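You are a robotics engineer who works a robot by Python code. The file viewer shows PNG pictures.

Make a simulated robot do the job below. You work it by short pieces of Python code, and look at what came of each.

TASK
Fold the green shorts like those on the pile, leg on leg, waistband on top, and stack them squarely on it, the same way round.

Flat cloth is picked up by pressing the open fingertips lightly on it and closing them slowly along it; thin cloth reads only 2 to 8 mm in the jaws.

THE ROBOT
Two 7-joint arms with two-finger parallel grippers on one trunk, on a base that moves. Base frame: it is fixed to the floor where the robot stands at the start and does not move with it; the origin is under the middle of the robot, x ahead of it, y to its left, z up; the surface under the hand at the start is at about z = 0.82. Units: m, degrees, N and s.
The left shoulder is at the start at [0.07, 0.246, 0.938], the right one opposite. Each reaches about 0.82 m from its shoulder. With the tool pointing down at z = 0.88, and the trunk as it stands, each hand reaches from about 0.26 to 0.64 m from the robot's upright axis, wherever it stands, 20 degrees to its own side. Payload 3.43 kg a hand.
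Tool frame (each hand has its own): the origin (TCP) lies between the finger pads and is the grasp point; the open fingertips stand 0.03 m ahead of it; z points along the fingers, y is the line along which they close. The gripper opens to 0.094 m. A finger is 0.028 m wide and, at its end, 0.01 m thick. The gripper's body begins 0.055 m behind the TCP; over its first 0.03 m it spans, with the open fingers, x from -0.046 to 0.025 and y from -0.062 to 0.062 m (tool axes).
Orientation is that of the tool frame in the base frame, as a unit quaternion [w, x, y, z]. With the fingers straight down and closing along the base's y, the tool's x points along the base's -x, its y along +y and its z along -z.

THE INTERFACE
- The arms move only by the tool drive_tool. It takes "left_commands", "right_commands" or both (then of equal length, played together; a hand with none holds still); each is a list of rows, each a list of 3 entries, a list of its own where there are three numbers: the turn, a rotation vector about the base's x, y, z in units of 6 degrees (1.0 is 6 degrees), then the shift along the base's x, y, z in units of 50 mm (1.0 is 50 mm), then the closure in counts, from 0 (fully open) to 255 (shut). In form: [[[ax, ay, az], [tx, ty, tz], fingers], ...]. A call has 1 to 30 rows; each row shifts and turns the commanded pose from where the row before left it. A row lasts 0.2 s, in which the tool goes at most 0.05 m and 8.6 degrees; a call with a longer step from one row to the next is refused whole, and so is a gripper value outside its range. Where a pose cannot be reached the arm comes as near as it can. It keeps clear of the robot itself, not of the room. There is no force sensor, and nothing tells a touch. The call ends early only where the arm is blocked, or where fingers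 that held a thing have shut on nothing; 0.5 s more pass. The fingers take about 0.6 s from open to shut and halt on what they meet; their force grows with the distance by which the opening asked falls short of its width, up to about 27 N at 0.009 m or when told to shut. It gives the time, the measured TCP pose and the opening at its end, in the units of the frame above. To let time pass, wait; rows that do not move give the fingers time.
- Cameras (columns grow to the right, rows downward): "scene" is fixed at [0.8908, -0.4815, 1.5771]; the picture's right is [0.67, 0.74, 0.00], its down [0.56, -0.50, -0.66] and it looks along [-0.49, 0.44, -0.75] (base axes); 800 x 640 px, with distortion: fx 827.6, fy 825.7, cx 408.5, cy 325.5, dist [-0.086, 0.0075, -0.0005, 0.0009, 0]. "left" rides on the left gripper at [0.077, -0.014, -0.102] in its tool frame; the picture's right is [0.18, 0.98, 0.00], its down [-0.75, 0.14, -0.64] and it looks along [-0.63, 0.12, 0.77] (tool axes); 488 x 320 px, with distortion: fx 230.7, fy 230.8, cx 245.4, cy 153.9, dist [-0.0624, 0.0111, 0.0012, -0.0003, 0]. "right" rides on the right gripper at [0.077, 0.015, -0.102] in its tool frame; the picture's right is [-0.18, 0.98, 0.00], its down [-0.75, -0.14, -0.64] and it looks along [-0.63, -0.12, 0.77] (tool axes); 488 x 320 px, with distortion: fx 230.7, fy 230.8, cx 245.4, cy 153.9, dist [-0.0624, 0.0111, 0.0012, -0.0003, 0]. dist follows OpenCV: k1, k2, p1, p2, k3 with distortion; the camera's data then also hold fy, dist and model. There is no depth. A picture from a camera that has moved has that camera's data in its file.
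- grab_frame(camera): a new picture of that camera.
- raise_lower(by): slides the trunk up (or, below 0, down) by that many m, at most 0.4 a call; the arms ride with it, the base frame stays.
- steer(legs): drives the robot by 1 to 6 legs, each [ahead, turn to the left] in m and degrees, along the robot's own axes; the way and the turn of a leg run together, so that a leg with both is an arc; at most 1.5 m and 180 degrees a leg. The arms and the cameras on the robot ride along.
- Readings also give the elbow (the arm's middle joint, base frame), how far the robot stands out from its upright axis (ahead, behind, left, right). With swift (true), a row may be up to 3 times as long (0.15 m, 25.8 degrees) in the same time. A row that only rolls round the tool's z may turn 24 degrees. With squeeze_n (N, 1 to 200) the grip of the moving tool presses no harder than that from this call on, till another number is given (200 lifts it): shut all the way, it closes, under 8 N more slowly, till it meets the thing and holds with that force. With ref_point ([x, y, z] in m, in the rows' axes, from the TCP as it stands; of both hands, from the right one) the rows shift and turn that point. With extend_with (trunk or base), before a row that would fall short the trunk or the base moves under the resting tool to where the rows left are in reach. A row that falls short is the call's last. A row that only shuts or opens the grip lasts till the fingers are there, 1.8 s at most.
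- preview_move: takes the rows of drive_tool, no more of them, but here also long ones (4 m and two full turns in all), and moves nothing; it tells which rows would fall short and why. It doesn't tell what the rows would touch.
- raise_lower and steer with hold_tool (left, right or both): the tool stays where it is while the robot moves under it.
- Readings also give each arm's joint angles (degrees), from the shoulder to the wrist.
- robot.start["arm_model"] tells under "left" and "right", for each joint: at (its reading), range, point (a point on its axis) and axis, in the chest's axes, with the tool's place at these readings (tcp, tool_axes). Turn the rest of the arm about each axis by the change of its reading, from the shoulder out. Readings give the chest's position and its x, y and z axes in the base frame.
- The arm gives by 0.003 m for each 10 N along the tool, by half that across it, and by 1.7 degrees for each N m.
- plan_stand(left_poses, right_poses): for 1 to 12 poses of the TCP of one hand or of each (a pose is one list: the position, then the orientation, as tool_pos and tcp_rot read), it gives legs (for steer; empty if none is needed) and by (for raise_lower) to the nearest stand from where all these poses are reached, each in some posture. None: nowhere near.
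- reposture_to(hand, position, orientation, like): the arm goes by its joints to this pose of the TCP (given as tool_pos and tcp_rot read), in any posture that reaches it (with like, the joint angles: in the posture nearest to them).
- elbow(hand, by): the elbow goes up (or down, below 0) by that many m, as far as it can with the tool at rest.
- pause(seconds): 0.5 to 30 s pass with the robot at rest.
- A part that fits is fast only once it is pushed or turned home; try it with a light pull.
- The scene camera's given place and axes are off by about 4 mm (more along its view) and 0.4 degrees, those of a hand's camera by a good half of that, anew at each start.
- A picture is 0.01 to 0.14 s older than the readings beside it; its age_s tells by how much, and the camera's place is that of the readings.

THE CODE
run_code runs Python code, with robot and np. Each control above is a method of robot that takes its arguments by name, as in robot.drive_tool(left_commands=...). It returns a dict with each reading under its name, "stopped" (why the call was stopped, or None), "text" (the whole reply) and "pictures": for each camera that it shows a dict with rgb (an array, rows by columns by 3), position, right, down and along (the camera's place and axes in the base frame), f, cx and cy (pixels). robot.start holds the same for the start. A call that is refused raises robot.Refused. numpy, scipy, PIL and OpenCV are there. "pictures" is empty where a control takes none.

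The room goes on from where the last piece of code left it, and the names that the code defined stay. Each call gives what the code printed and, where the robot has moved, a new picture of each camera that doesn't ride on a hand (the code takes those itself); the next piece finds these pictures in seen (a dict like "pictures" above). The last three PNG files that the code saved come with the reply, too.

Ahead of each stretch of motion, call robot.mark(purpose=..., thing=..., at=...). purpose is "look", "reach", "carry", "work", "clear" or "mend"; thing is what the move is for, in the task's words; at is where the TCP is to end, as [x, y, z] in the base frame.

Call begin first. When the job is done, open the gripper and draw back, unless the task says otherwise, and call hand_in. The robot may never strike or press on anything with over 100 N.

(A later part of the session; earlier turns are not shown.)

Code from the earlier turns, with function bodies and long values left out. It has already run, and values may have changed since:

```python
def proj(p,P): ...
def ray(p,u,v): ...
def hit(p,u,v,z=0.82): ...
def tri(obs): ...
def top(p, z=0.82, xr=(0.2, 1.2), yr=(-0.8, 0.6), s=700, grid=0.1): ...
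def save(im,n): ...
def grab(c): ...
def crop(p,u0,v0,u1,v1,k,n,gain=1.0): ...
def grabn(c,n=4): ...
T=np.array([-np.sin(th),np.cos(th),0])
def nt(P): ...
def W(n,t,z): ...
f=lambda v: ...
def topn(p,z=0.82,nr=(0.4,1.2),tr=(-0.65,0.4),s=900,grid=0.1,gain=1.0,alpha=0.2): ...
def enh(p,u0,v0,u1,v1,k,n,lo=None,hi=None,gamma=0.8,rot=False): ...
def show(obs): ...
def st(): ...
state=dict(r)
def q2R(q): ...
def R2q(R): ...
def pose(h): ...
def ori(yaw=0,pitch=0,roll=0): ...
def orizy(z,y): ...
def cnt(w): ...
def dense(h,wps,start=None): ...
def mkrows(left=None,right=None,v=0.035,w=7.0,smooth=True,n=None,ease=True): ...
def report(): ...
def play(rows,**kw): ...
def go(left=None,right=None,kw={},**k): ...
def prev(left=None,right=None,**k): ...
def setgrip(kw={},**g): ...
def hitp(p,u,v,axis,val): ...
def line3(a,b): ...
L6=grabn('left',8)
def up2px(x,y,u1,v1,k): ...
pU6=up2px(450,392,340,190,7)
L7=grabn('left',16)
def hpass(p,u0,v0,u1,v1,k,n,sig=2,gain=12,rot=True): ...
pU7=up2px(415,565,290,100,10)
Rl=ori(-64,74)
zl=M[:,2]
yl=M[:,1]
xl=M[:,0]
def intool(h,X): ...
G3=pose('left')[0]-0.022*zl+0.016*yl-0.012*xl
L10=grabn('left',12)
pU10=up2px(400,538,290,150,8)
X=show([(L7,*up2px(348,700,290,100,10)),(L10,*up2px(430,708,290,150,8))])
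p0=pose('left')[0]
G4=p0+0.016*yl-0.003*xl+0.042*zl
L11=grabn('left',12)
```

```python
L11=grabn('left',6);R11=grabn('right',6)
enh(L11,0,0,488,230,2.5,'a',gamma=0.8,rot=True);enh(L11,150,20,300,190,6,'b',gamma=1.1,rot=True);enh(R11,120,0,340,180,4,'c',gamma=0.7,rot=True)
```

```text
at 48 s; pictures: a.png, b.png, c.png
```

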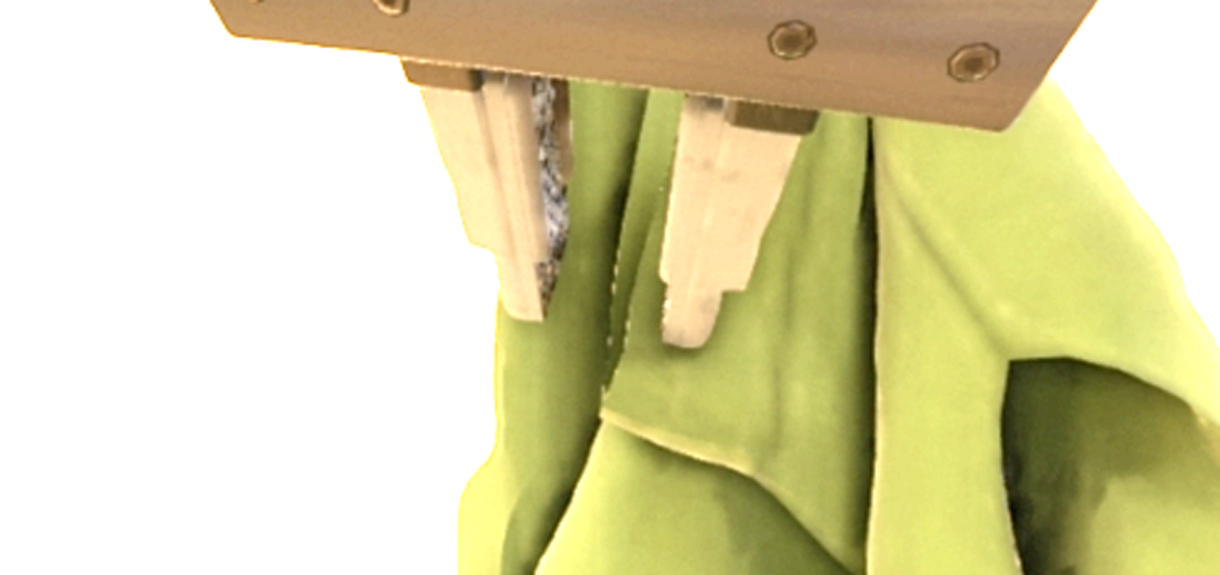

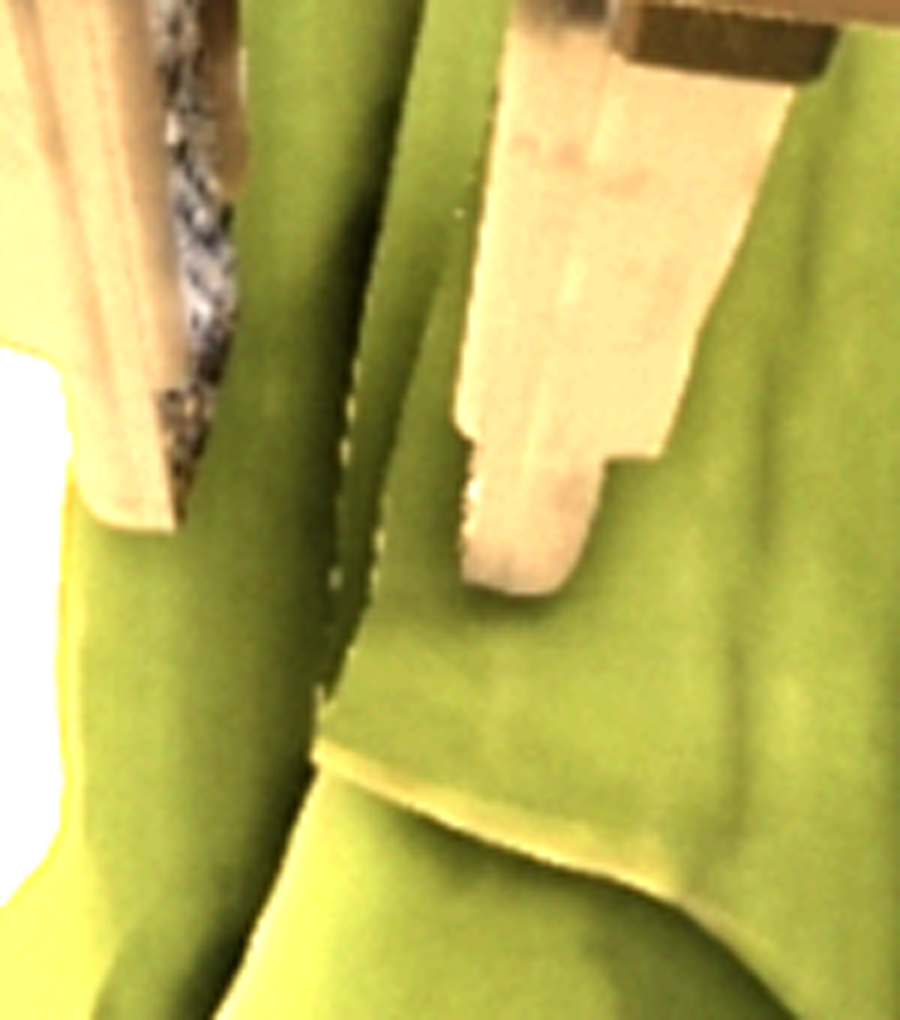

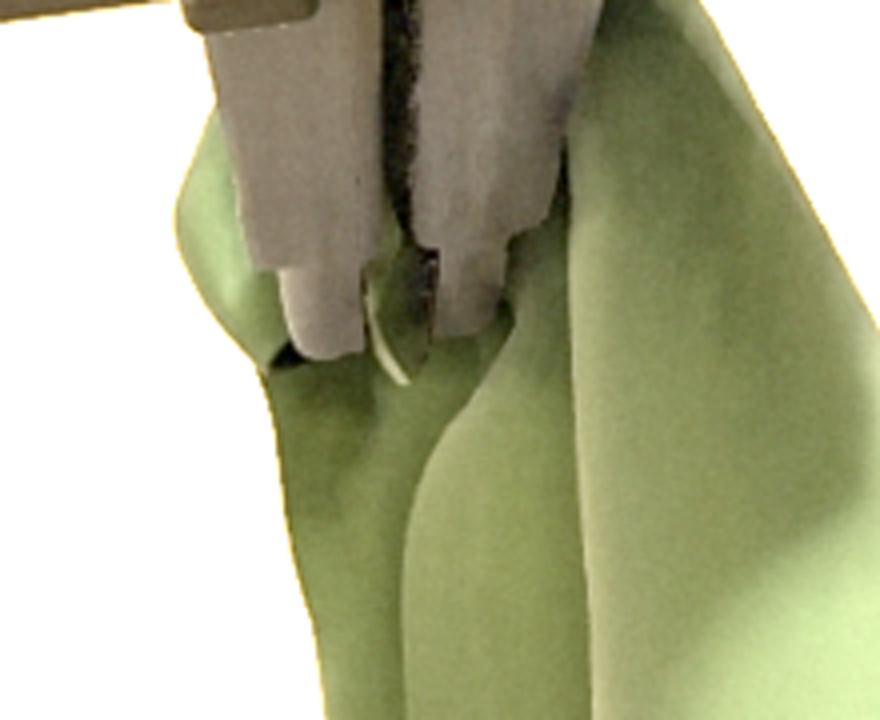

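```python
p0=pose('left')[0]
G5=p0-0.085*zl-0.03*yl
robot.mark(purpose="mend",thing="waistband end of the green shorts",at=list(G5))
go([(p0-0.035*zl-0.012*yl,Rl,cnt(0.035)),(G5,Rl,cnt(0.06))],v=0.02)
state.update(robot.pause(seconds=2.0))
L12=grabn('left',6)
enh(L12,0,0,488,230,2.5,'a',gamma=0.8,rot=True);enh(L12,190,20,310,140,8,'b',gamma=1.0,rot=True)
```

```text
left [0.6542 0.0961 1.2961] z [ 0.42 -0.86 -0.28] y [0.9  0.44 0.  ] w 0.0605 j [139.8, 58.1, 77.9, 109.2, -28.3, -43.0, -3.9] el [0.38 0.5  1.22]
right [ 6.9090e-01 -6.0000e-04  1.4197e+00] z [ 0.98 -0.05 -0.17] y [0.05 1.   0.  ] w 0.009 j [149.5, 18.3, 85.5, 85.7, -80.7, -96.6, 100.2] el [ 0.4  -0.29  1.33]
t 49.4 chest [0.1862 0.0217 1.088 ] stopped None
at 52 s; pictures: scene, a.png, b.png
```

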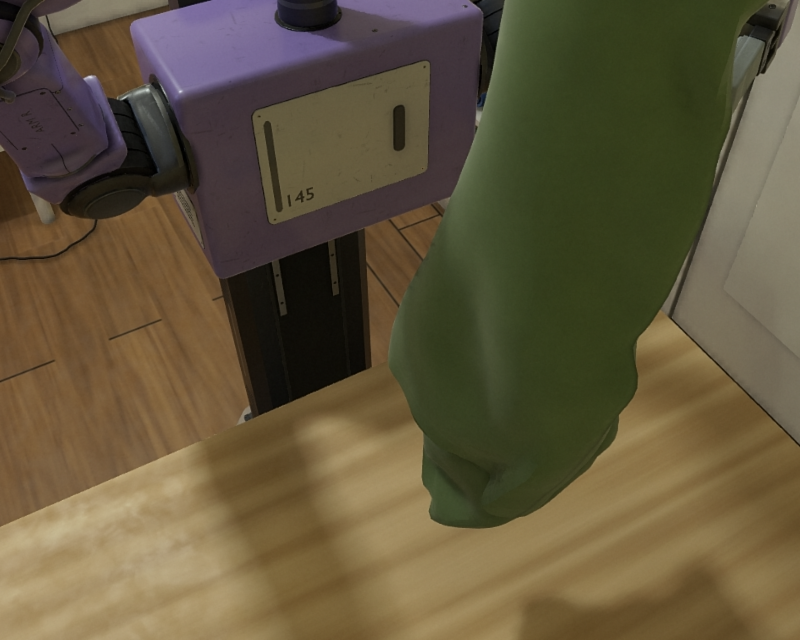

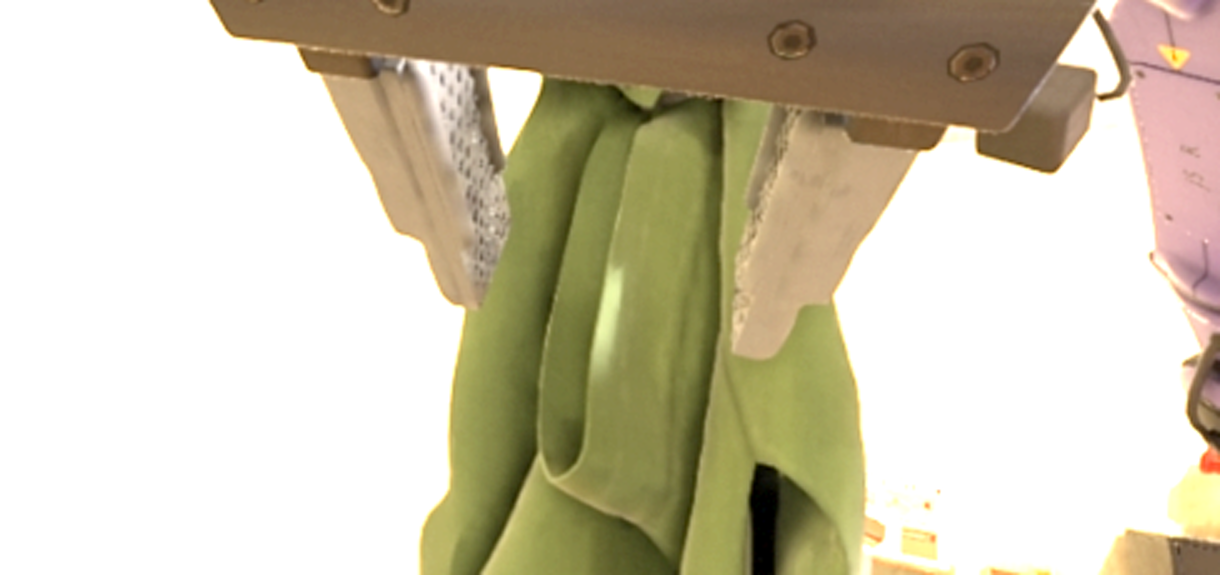

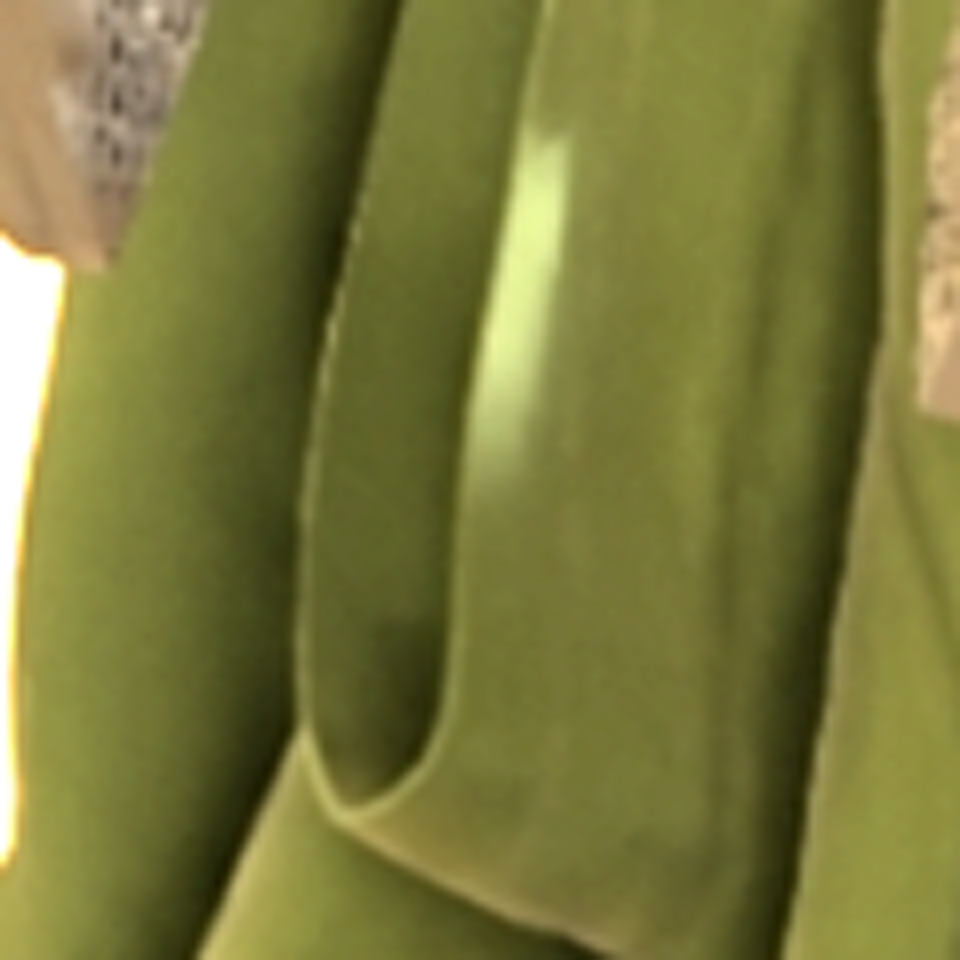

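```python
L12=grabn('left',8)
pU12=up2px(350,822,310,140,8)
for t in (0.05,0.035,0.02,0.0): print(nt(hitp(L12,*pU12,T,t)))
P=hitp(L12,*pU12,T,0.025)
Rl=ori(-97,76);M=Rl.as_matrix();xl,yl,zl=M.T
LW=[(P-0.09*zl-0.016*xl,Rl,cnt(0.06))]
prev(LW)
robot.mark(purpose="reach",thing="waistband end of the green shorts",at=list(P-0.016*xl))
go(LW)
L13=grabn('left',8)
enh(L13,0,0,488,230,2.5,'a',gamma=0.8,rot=True);enh(L13,190,0,310,120,8,'b',gamma=1.0,rot=True);enh(L12,190,20,310,140,8,'c',gamma=1.0,rot=True)
```

```text
[0.6842 0.05   1.2362]
[0.6938 0.035  1.2348]
[0.7034 0.02   1.2335]
[0.7162 0.     1.2317]
6 every row is in reach
left [0.7101 0.1078 1.2715] z [-0.12 -0.96 -0.24] y [ 0.99 -0.12 -0.  ] w 0.0605 j [113.8, 43.4, 92.9, 75.8, 11.7, -83.6, -35.2] el [0.47 0.45 1.18]
right [ 6.9060e-01 -3.0000e-04  1.4194e+00] z [ 0.98 -0.05 -0.17] y [0.05 1.   0.  ] w 0.009 j [149.5, 18.4, 85.5, 85.8, -80.7, -96.6, 100.3] el [ 0.4  -0.29  1.33]
t 58.2 chest [0.1861 0.0218 1.088 ] stopped None
at 59 s; pictures: scene, a.png, b.png, c.png
```

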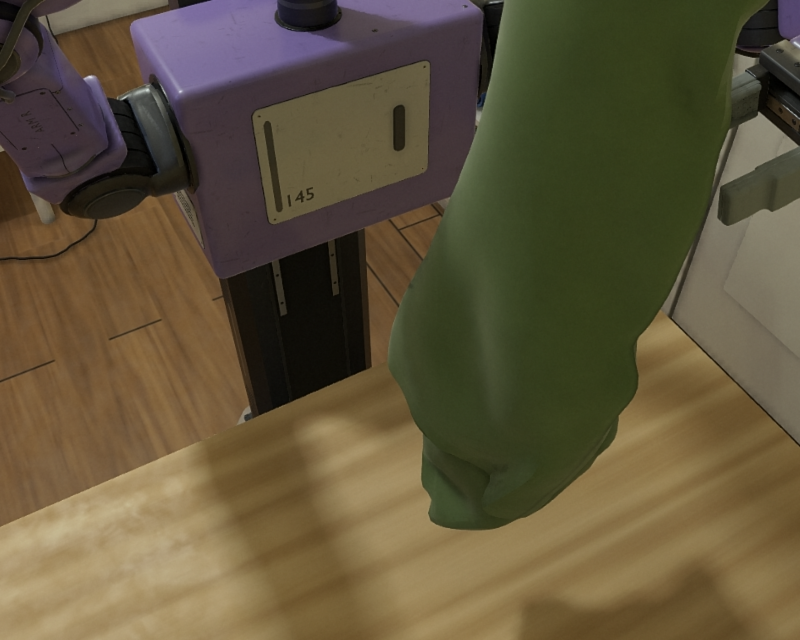

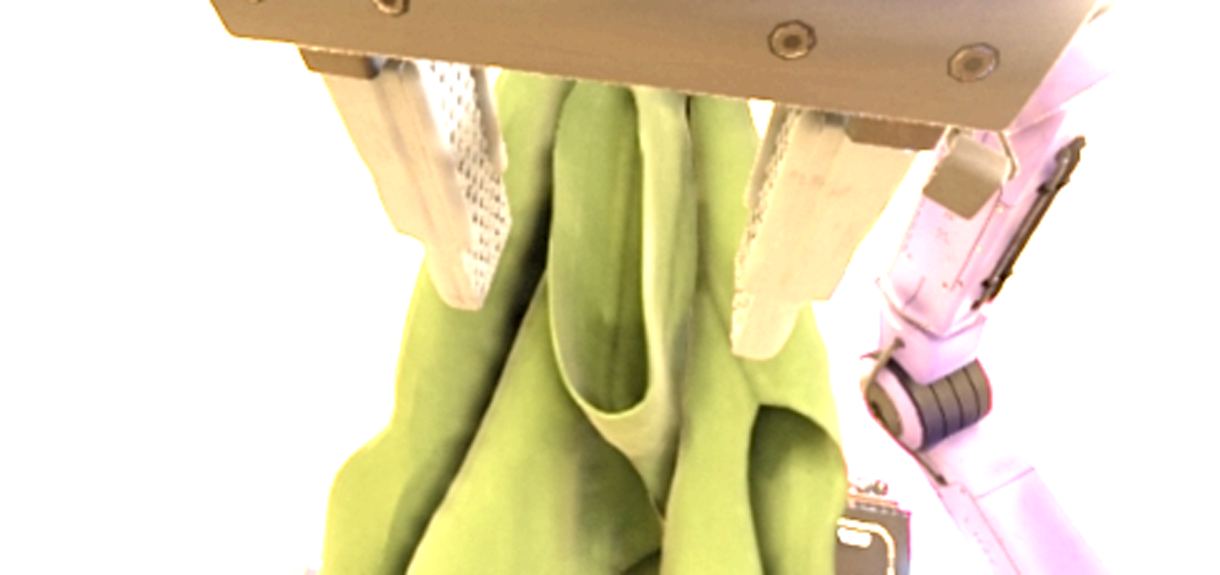

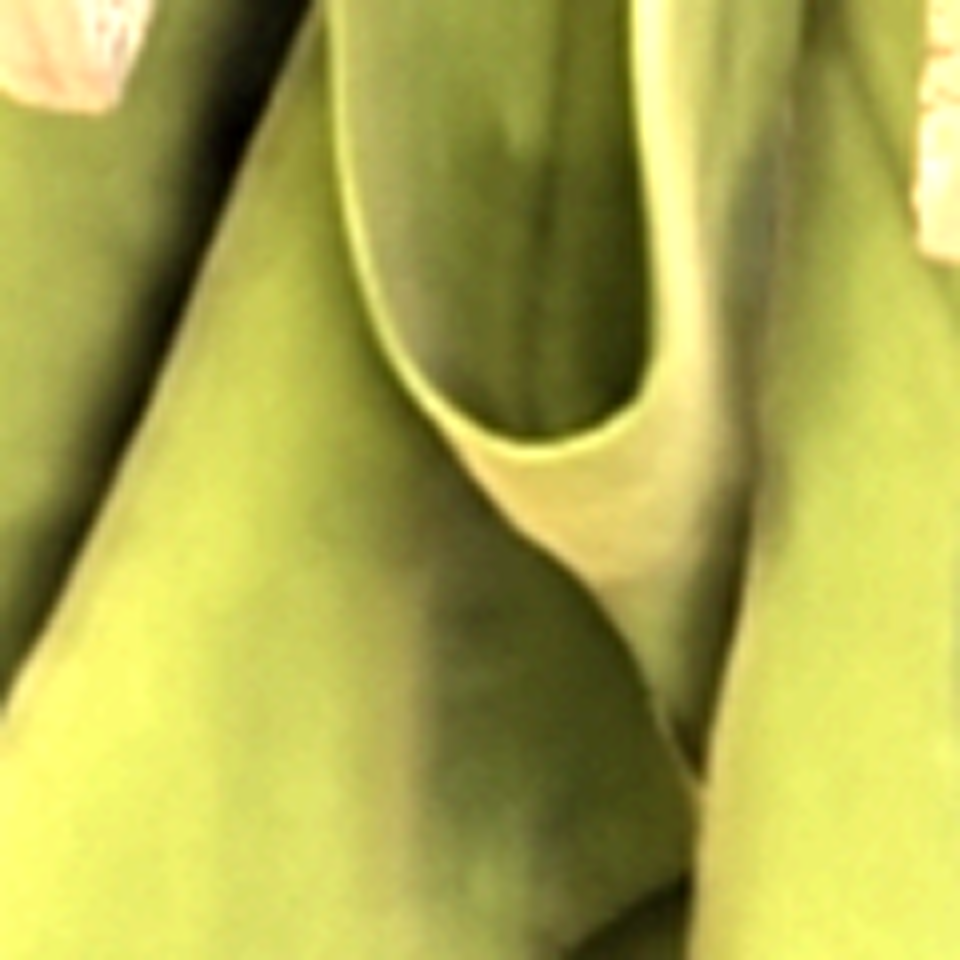

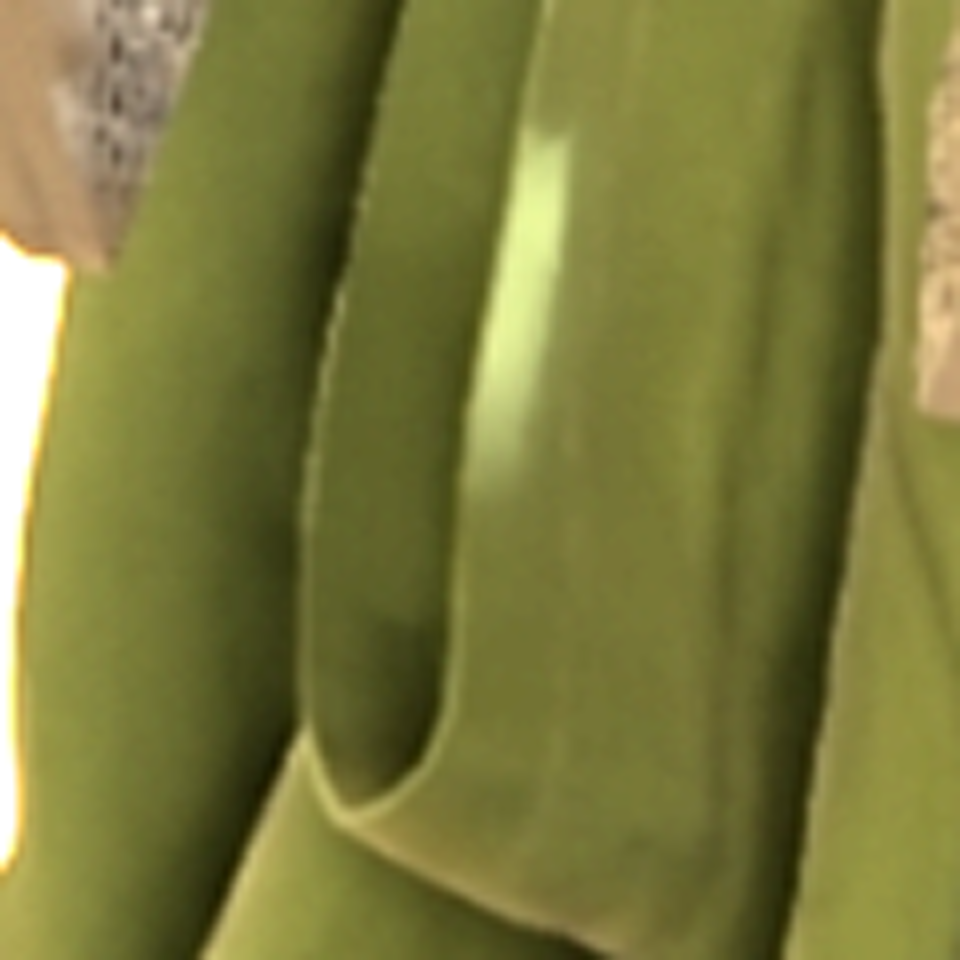

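```python
XU=show([(L12,*pU12),(L13,*up2px(525,452,310,120,8))]);print(intool('left',XU))
X=show([(L12,*up2px(440,755,310,140,8)),(L13,*up2px(650,395,310,120,8))]);print('right wall',intool('left',X))
X=show([(L12,*up2px(300,650,310,140,8)),(L13,*up2px(360,250,310,120,8))]);print('left wall',intool('left',X))
X=show([(L12,*up2px(757,464,488,230,2.5)),(L13,*up2px(762,405,488,230,2.5))]);print('crotch',intool('left',X))
X=show([(L12,*up2px(678,565,488,230,2.5)),(L13,*up2px(664,520,488,230,2.5))]);print('trough',intool('left',X))
X=show([(L12,*up2px(450,490,488,230,2.5)),(L13,*up2px(390,432,488,230,2.5))]);print('left fold',intool('left',X))
```

```text
[0.6959 0.0318 1.2347] [array([-0. ,  0.2]), array([-0. , -0.2])]
[ 0.0171 -0.0049  0.0838]
[0.6849 0.0357 1.2422] [array([-0. , -0.2]), array([-0. ,  0.2])]
right wall [ 0.0104 -0.0163  0.0795]
[0.7161 0.018  1.2511] [array([0.1, 2.5]), array([-0.1, -2.5])]
left wall [-0.0016  0.0169  0.0908]
[0.6397 0.01   1.2501] [array([-0.1, -0.2]), array([0. , 0.2])]
crotch [-0.0047 -0.058   0.1077]
[ 0.6675 -0.0092  1.2102] [array([-0. , -6.7]), array([0.2, 5.7])]
trough [ 0.0301 -0.028   0.1325]
[ 0.773  -0.0097  1.2169] [array([ 0. , -0.7]), array([-0.1,  0.8])]
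left fold [0.0266 0.0768 0.119 ]
at 59 s; pictures: none, as the robot has not moved
```

```python
p0,R0_=pose('left');C=p0+R0_.apply([0.002,-0.001,0.083])
Rl=ori(-103,76);xl,yl,zl=Rl.as_matrix().T
robot.mark(purpose="reach",thing="waistband end of the green shorts",at=list(C))
go([(C-0.04*zl,Rl,cnt(0.05)),(C,Rl,cnt(0.05))],v=0.022)
L14=grab('left');a=enh(L14,100,30,400,220,3,None,gamma=0.9,rot=True)
robot.mark(purpose="work",thing="waistband end of the green shorts",at=list(C))
setgrip(left=255)
L15=grab('left');b=enh(L15,100,30,400,220,3,None,gamma=0.9,rot=True);save(np.vstack([a,b]),'a')
```

```text
left [0.6998 0.0284 1.2499] z [-0.22 -0.95 -0.24] y [ 0.97 -0.22 -0.  ] w 0.0505 j [111.8, 34.1, 92.3, 75.2, 11.6, -78.8, -40.1] el [0.49 0.41 1.18]
right [ 6.9060e-01 -3.0000e-04  1.4194e+00] z [ 0.98 -0.05 -0.17] y [0.05 1.   0.  ] w 0.009 j [149.5, 18.4, 85.5, 85.8, -80.7, -96.6, 100.3] el [ 0.4  -0.29  1.33]
t 60.4 chest [0.1862 0.0219 1.088 ] stopped None
left [0.6999 0.0286 1.2499] z [-0.22 -0.95 -0.24] y [ 0.97 -0.22 -0.  ] w 0.0023 j [110.8, 34.1, 93.8, 75.3, 10.4, -78.9, -39.3] el [0.5  0.41 1.18]
right [ 6.9090e-01 -5.0000e-04  1.4193e+00] z [ 0.98 -0.05 -0.17] y [0.05 1.   0.  ] w 0.009 j [149.5, 18.4, 85.5, 85.8, -80.7, -96.6, 100.3] el [ 0.4  -0.29  1.33]
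t 61.8 chest [0.1862 0.0218 1.0879] stopped None
at 62 s; pictures: scene, a.png
```

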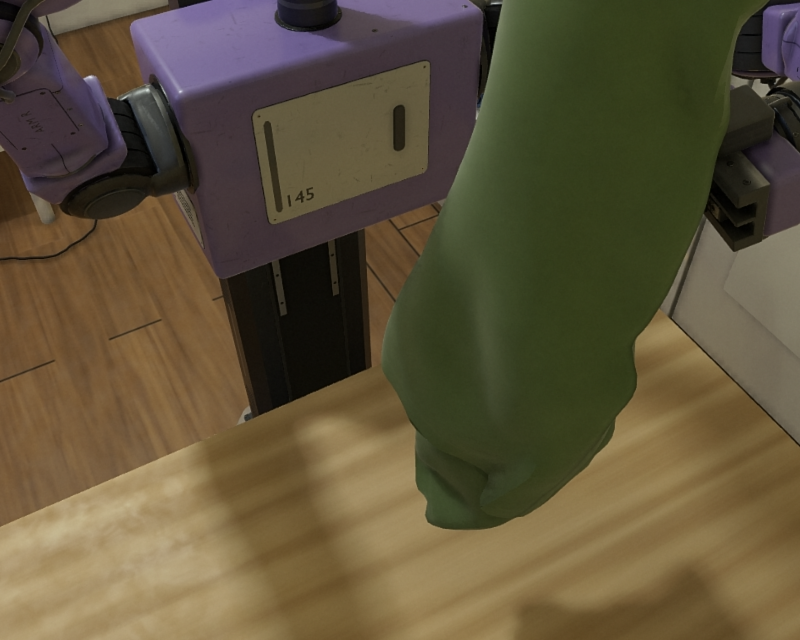

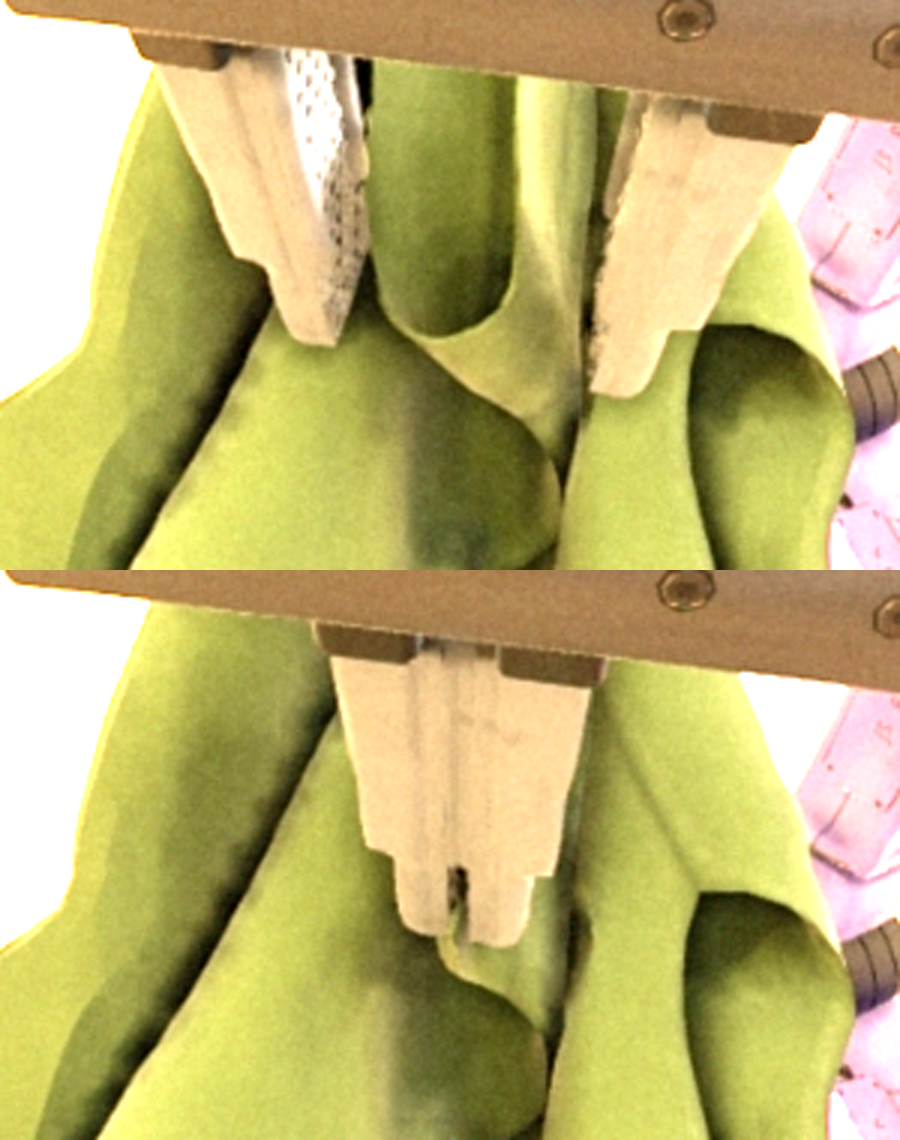

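```python
LW=[(W(0.69,0.10,1.32),ori(-98,62)),(W(0.67,0.11,1.40),ori(-92,45))]
RW=[(W(0.67,-0.01,1.38),ori(8,72)),(W(0.63,-0.01,1.33),ori(20,60))]
prev(LW,RW)
LW2=LW+[(W(0.66,0.12,1.41),ori(-90,38)),(W(0.64,0.12,1.42),ori(-90,30))]
RW2=RW+[(W(0.55,-0.08,1.33),ori(35,65),cnt(0.06)),(W(0.58,-0.22,1.17),ori(78,78),cnt(0.06))]
prev(LW2,RW2)
```

```text
7 every row is in reach
16 left hand would fall short: row 14 (row 14: joint 6 at its end (1 is at the shoulder); short by 0.004 m and 1.0 degrees; the last pose is in reach with the trunk moved by 0.1 m; with extend_with the robot looks for a place from which the rows are in reach)
at 63 s; pictures: scene
```

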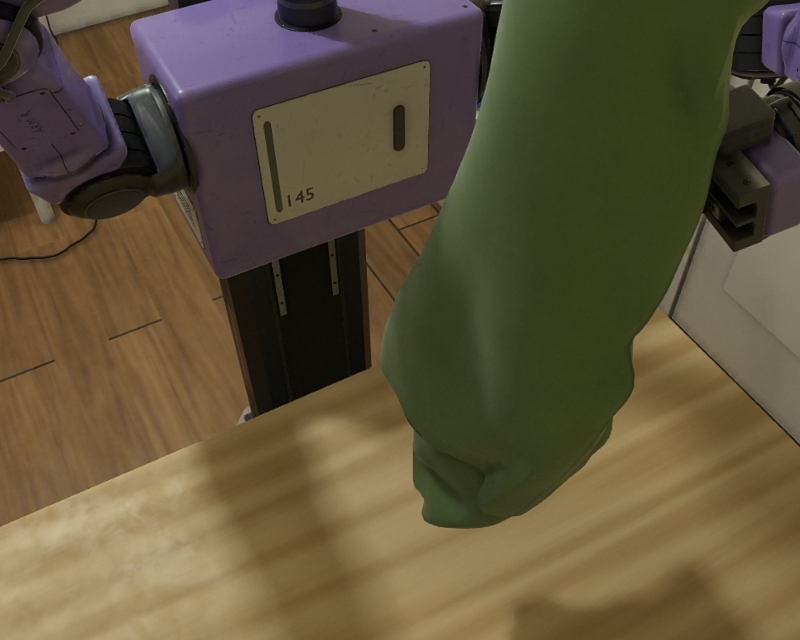

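```python
robot.mark(purpose="work",thing="green shorts",at=list(LW[-1][0]))
go(LW,RW,v=0.025,w=5)
L16=grab('left');R16=grab('right')
enh(L16,0,0,488,230,2,'a',gamma=0.8,rot=True);enh(R16,0,0,488,230,2,'b',gamma=0.8,rot=True)
```

```text
left [0.6694 0.1079 1.3974] z [-0.03 -0.7  -0.71] y [ 1.   -0.04 -0.  ] w 0.0024 j [138.5, 17.2, 85.1, 36.9, 23.8, -132.8, 4.7] el [0.45 0.32 1.3 ]
right [ 0.63   -0.0086  1.3318] z [ 0.81  0.3  -0.5 ] y [-0.35  0.94 -0.  ] w 0.009 j [142.9, 34.8, 94.7, 103.7, -60.6, -91.2, 84.5] el [ 0.41 -0.37  1.29]
t 65.4 chest [0.1863 0.022  1.0882] stopped None
at 66 s; pictures: scene, a.png, b.png
```

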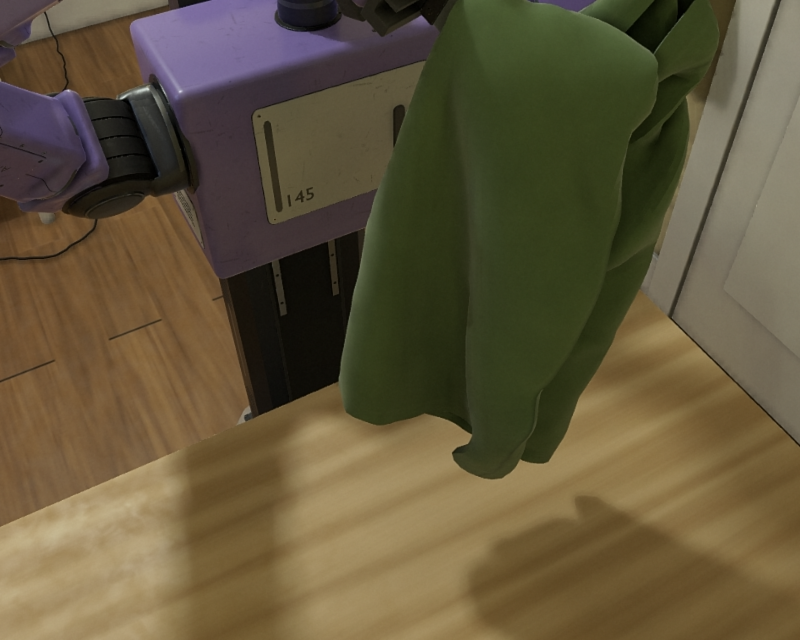

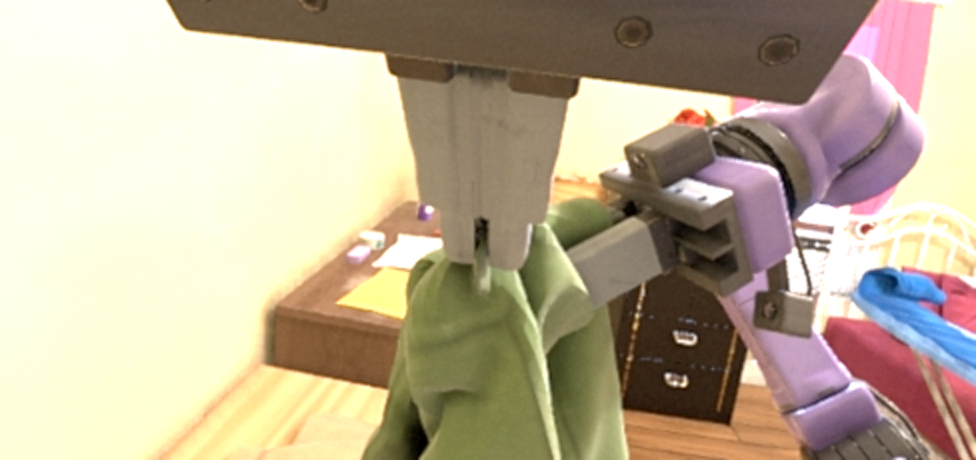

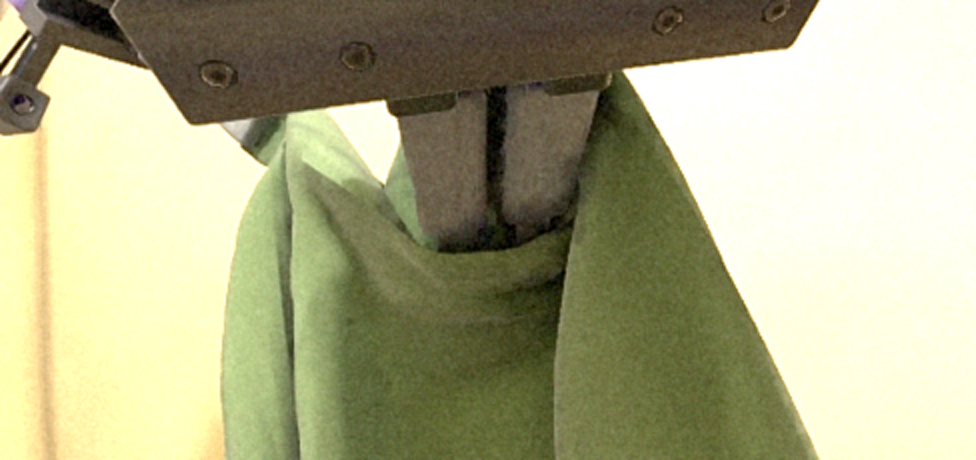

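```python
robot.mark(purpose="clear",thing="green shorts",at=list(W(0.56,-0.06,1.39)))
setgrip(right=cnt(0.03))
RW=[(W(0.605,-0.02,1.35),ori(22,50),cnt(0.03)),(W(0.55,-0.06,1.385),ori(30,48),cnt(0.03))]
prev(None,RW)
go(None,RW,v=0.02,w=5)
R17=grab('right');enh(R17,0,0,488,230,2,'b',gamma=0.8,rot=True)
```

```text
left [0.6694 0.109  1.3991] z [-0.02 -0.7  -0.71] y [ 1.   -0.03  0.  ] w 0.0023 j [138.5, 17.3, 85.2, 36.7, 23.8, -132.8, 4.7] el [0.45 0.33 1.3 ]
right [ 0.6289 -0.0104  1.3304] z [ 0.81  0.3  -0.5 ] y [-0.35  0.94  0.  ] w 0.03 j [142.8, 35.3, 94.7, 104.2, -60.7, -91.0, 84.6] el [ 0.41 -0.37  1.29]
t 66.2 chest [0.186  0.0215 1.0881] stopped None
5 every row is in reach
left [0.6695 0.1093 1.3989] z [-0.02 -0.7  -0.71] y [ 1.   -0.03  0.  ] w 0.0023 j [138.5, 17.4, 85.2, 36.7, 23.8, -132.7, 4.6] el [0.45 0.33 1.3 ]
right [ 0.5509 -0.0597  1.3842] z [ 0.65  0.37 -0.67] y [-0.5   0.87 -0.01] w 0.03 j [150.7, 39.3, 99.1, 95.0, -29.2, -108.4, 74.1] el [ 0.37 -0.39  1.3 ]
t 68.4 chest [0.1862 0.0217 1.0881] stopped None
at 69 s; pictures: scene, b.png
```

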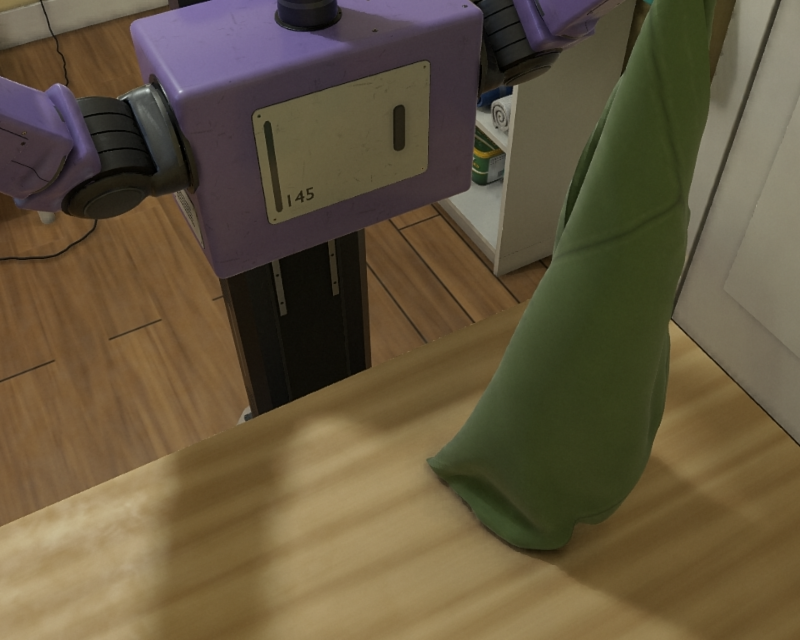

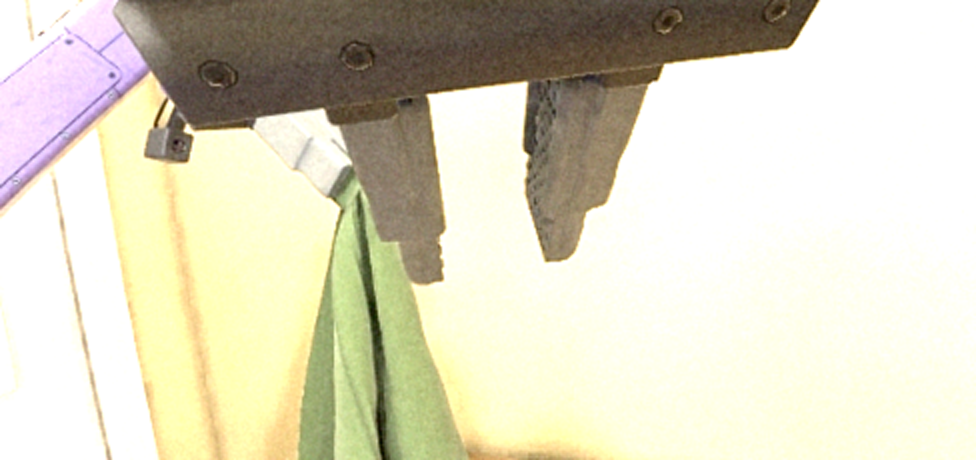

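```python
S18=grabn('scene',8);R18=grabn('right',8);L18=grabn('left',8)
enh(S18,520,0,740,340,3.2,'a',gamma=1.0);hpass(S18,400,0,740,570,1.9,'b',sig=3,gain=16,rot=False)
enh(R18,230,0,360,150,6,'c',gamma=0.9,rot=True)
for uv in [(556,252),(683,200),(428,460),(550,548)]:
    print(uv,[nt(hitp(S18,*uv,T,t)) for t in (0.0,0.04,0.08)])
```

```text
(556, 252) [array([0.6903, 0.    , 1.2167]), array([0.6471, 0.04  , 1.1624]), array([0.6038, 0.08  , 1.1081])]
(683, 200) [array([0.7723, 0.    , 1.3199]), array([0.7414, 0.04  , 1.2811]), array([0.7106, 0.08  , 1.2423])]
(428, 460) [array([0.5439, 0.    , 0.768 ]), array([0.4786, 0.04  , 0.646 ]), array([0.4132, 0.08  , 0.5241])]
(550, 548) [array([0.7517, 0.    , 0.914 ]), array([0.7177, 0.04  , 0.814 ]), array([0.6837, 0.08  , 0.7141])]
at 74 s; pictures: a.png, b.png, c.png
```

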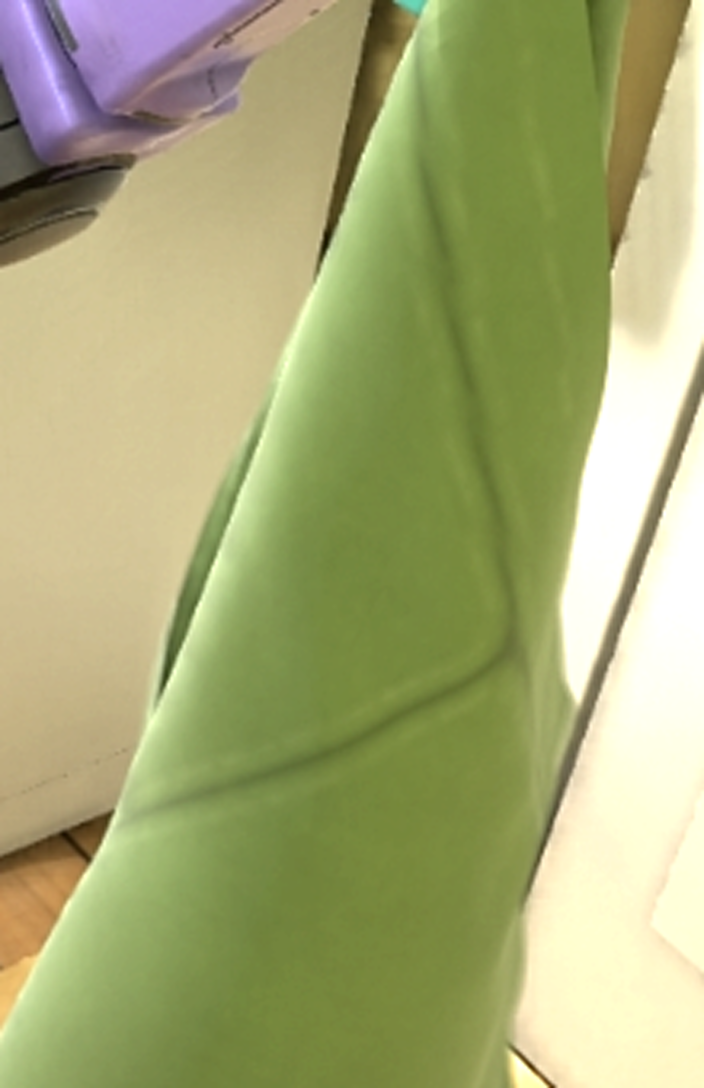

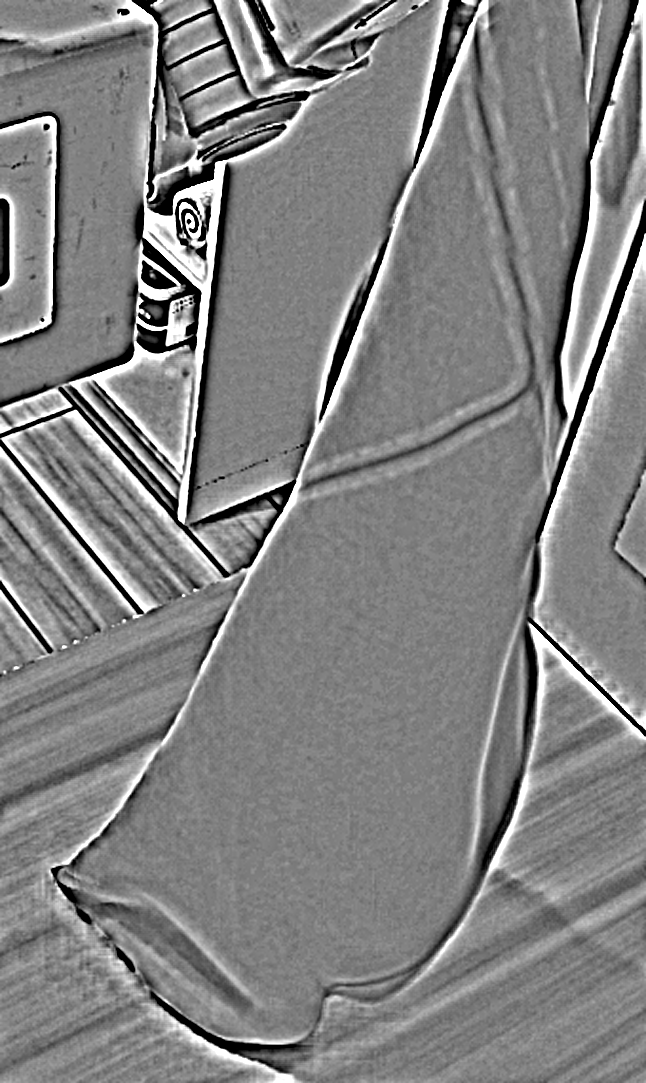

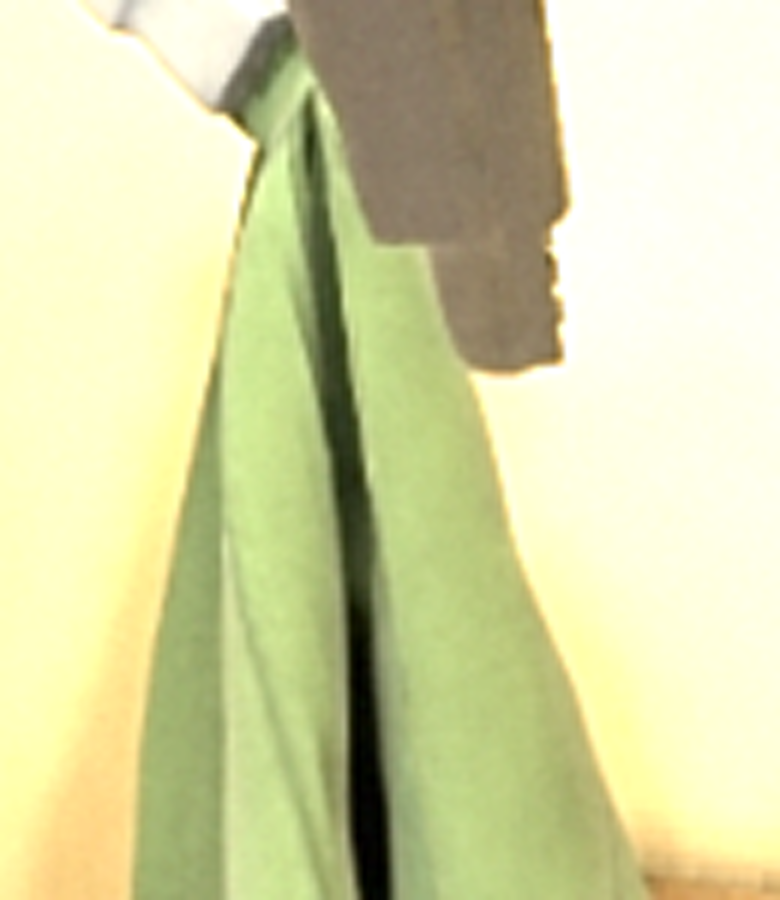

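```python
robot.mark(purpose="work",thing="green shorts",at=list(W(0.67,0.11,1.50)))
state.update(robot.raise_lower(by=0.10));report()
for yw in (10,28,45):
    LW=[(W(0.70,0.11,1.49),ori(-35,52)),(W(0.73,0.10,1.48),ori(yw,55))]
    RW=[(W(0.52,-0.12,1.30),ori(35,60),cnt(0.05)),(W(0.53,-0.07,1.16),ori(40,72),cnt(0.06))]
    prev(LW,RW,w=6)
```

```text
left [0.6704 0.1096 1.4988] z [-0.02 -0.7  -0.71] y [ 1.   -0.03  0.  ] w 0.0023 j [137.9, 17.0, 86.8, 35.9, 23.1, -133.8, 5.6] el [0.45 0.32 1.4 ]
right [ 0.5511 -0.0599  1.4836] z [ 0.65  0.37 -0.67] y [-0.5   0.87 -0.01] w 0.03 j [149.7, 39.2, 100.3, 94.9, -29.4, -109.4, 74.8] el [ 0.37 -0.38  1.4 ]
t 75.8 chest [0.1865 0.0217 1.1872] stopped None
19 right hand would fall short: row 11, 12, 13, 14, 15, 16, 17, 18, 19 (row 11: joint 4 at its end (1 is at the shoulder); short by 0.014 m and 1.0 degrees; the last pose is in reach with the trunk moved by -0.2 m; with extend_with the robot looks for a place from which the rows are in reach)
22 right hand would fall short: row 11, 12, 13, 14, 15, 16, 17, 18, 19, 20, 21, 22 (row 11: joint 4 at its end (1 is at the shoulder); short by 0.013 m and 1.0 degrees; the last pose is in reach with the trunk moved by -0.2 m; with extend_with the robot looks for a place from which the rows are in reach)
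24 right hand would fall short: row 10, 11, 12, 13, 14, 15, 16, 17, 18, 19, 20, 21, 22, 23, 24 (row 10: joint 4 at its end (1 is at the shoulder); short by 0.004 m and 0.0 degrees; the last pose is in reach with the trunk moved by -0.2 m; with extend_with the robot looks for a place from which the rows are in reach)
at 76 s; pictures: scene
```

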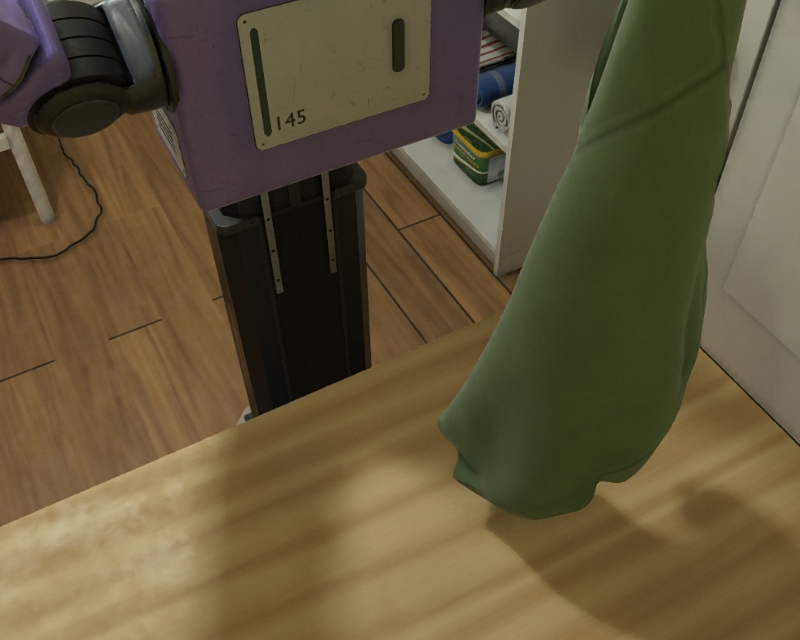

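```python
LW=[(W(0.72,0.11,1.505),ori(-35,52)),(W(0.77,0.11,1.50),ori(32,55))]
RW=[(W(0.56,-0.12,1.34),ori(42,60),cnt(0.05)),(W(0.60,-0.11,1.19),ori(50,72),cnt(0.06))]
rows=mkrows(LW,RW,w=6)
r=robot.preview_move(left_commands=rows['left'],right_commands=rows['right']);print(r['text'])
if 'every row' in r['text']:
    robot.mark(purpose="work",thing="green shorts",at=list(LW[-1][0]))
    play(rows)
    state.update(robot.pause(seconds=2))
    R19=grab('right');enh(R19,0,0,488,230,2.5,'b',gamma=0.8,rot=True)
```

```text
right hand would fall short: row 17, 18, 19, 20, 21 (row 17: joint 4 at its end (1 is at the shoulder); short by 0.006 m and 1.0 degrees; the last pose is in reach with the trunk moved by -0.05 m; with extend_with the robot looks for a place from which the rows are in reach)
at 78 s; pictures: scene
```

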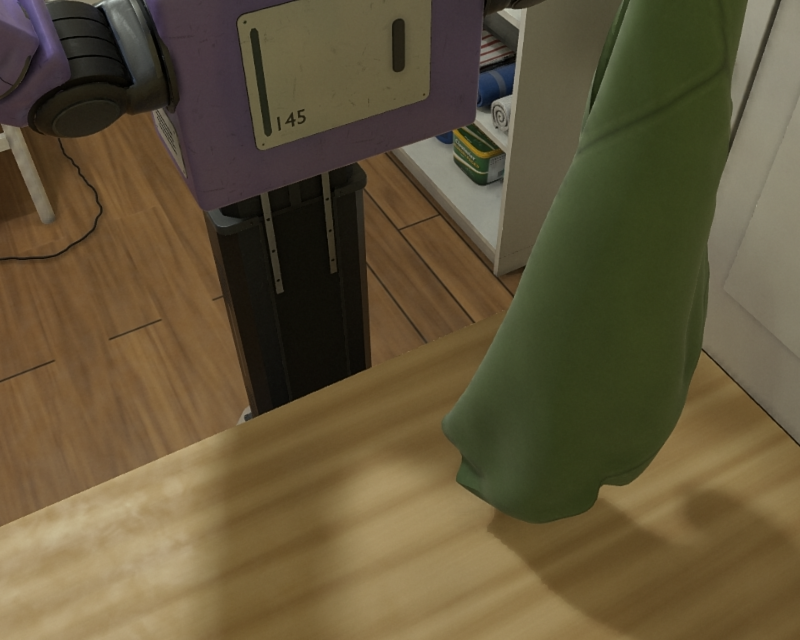

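```python
def trygo(left=None,right=None,mark=None,kw={},**k):
    rows=mkrows(left,right,**k)
    r=robot.preview_move(**{h+'_commands':x[:30] for h,x in rows.items()})
    if 'every row' not in r['text']: print('NOT MOVED:',r['text']);return False
    if mark: robot.mark(purpose=mark[0],thing=mark[1],at=[float(x) for x in mark[2]])
    play(rows,**kw);return True
RW=[(W(0.59,-0.12,1.35),ori(45,60),cnt(0.05)),(W(0.635,-0.10,1.19),ori(55,72),cnt(0.06))]
if trygo(LW,RW,("work","green shorts",LW[-1][0]),w=6):
    state.update(robot.pause(seconds=2))
    R19=grab('right');enh(R19,0,0,488,230,2.5,'b',gamma=0.8,rot=True)
```

```text
left [0.7692 0.1105 1.5006] z [ 0.7   0.43 -0.57] y [-0.52  0.85  0.  ] w 0.0023 j [152.9, -13.4, 35.8, 31.8, -20.5, -108.1, 87.9] el [0.4  0.18 1.42]
right [ 0.635  -0.0998  1.1904] z [ 0.55  0.78 -0.31] y [-0.82  0.57  0.  ] w 0.06 j [101.9, 82.1, 90.7, 137.7, -74.8, -29.1, 10.3] el [ 0.32 -0.51  1.2 ]
t 83.1 chest [0.1861 0.0219 1.1876] stopped None
at 85 s; pictures: scene, b.png
```

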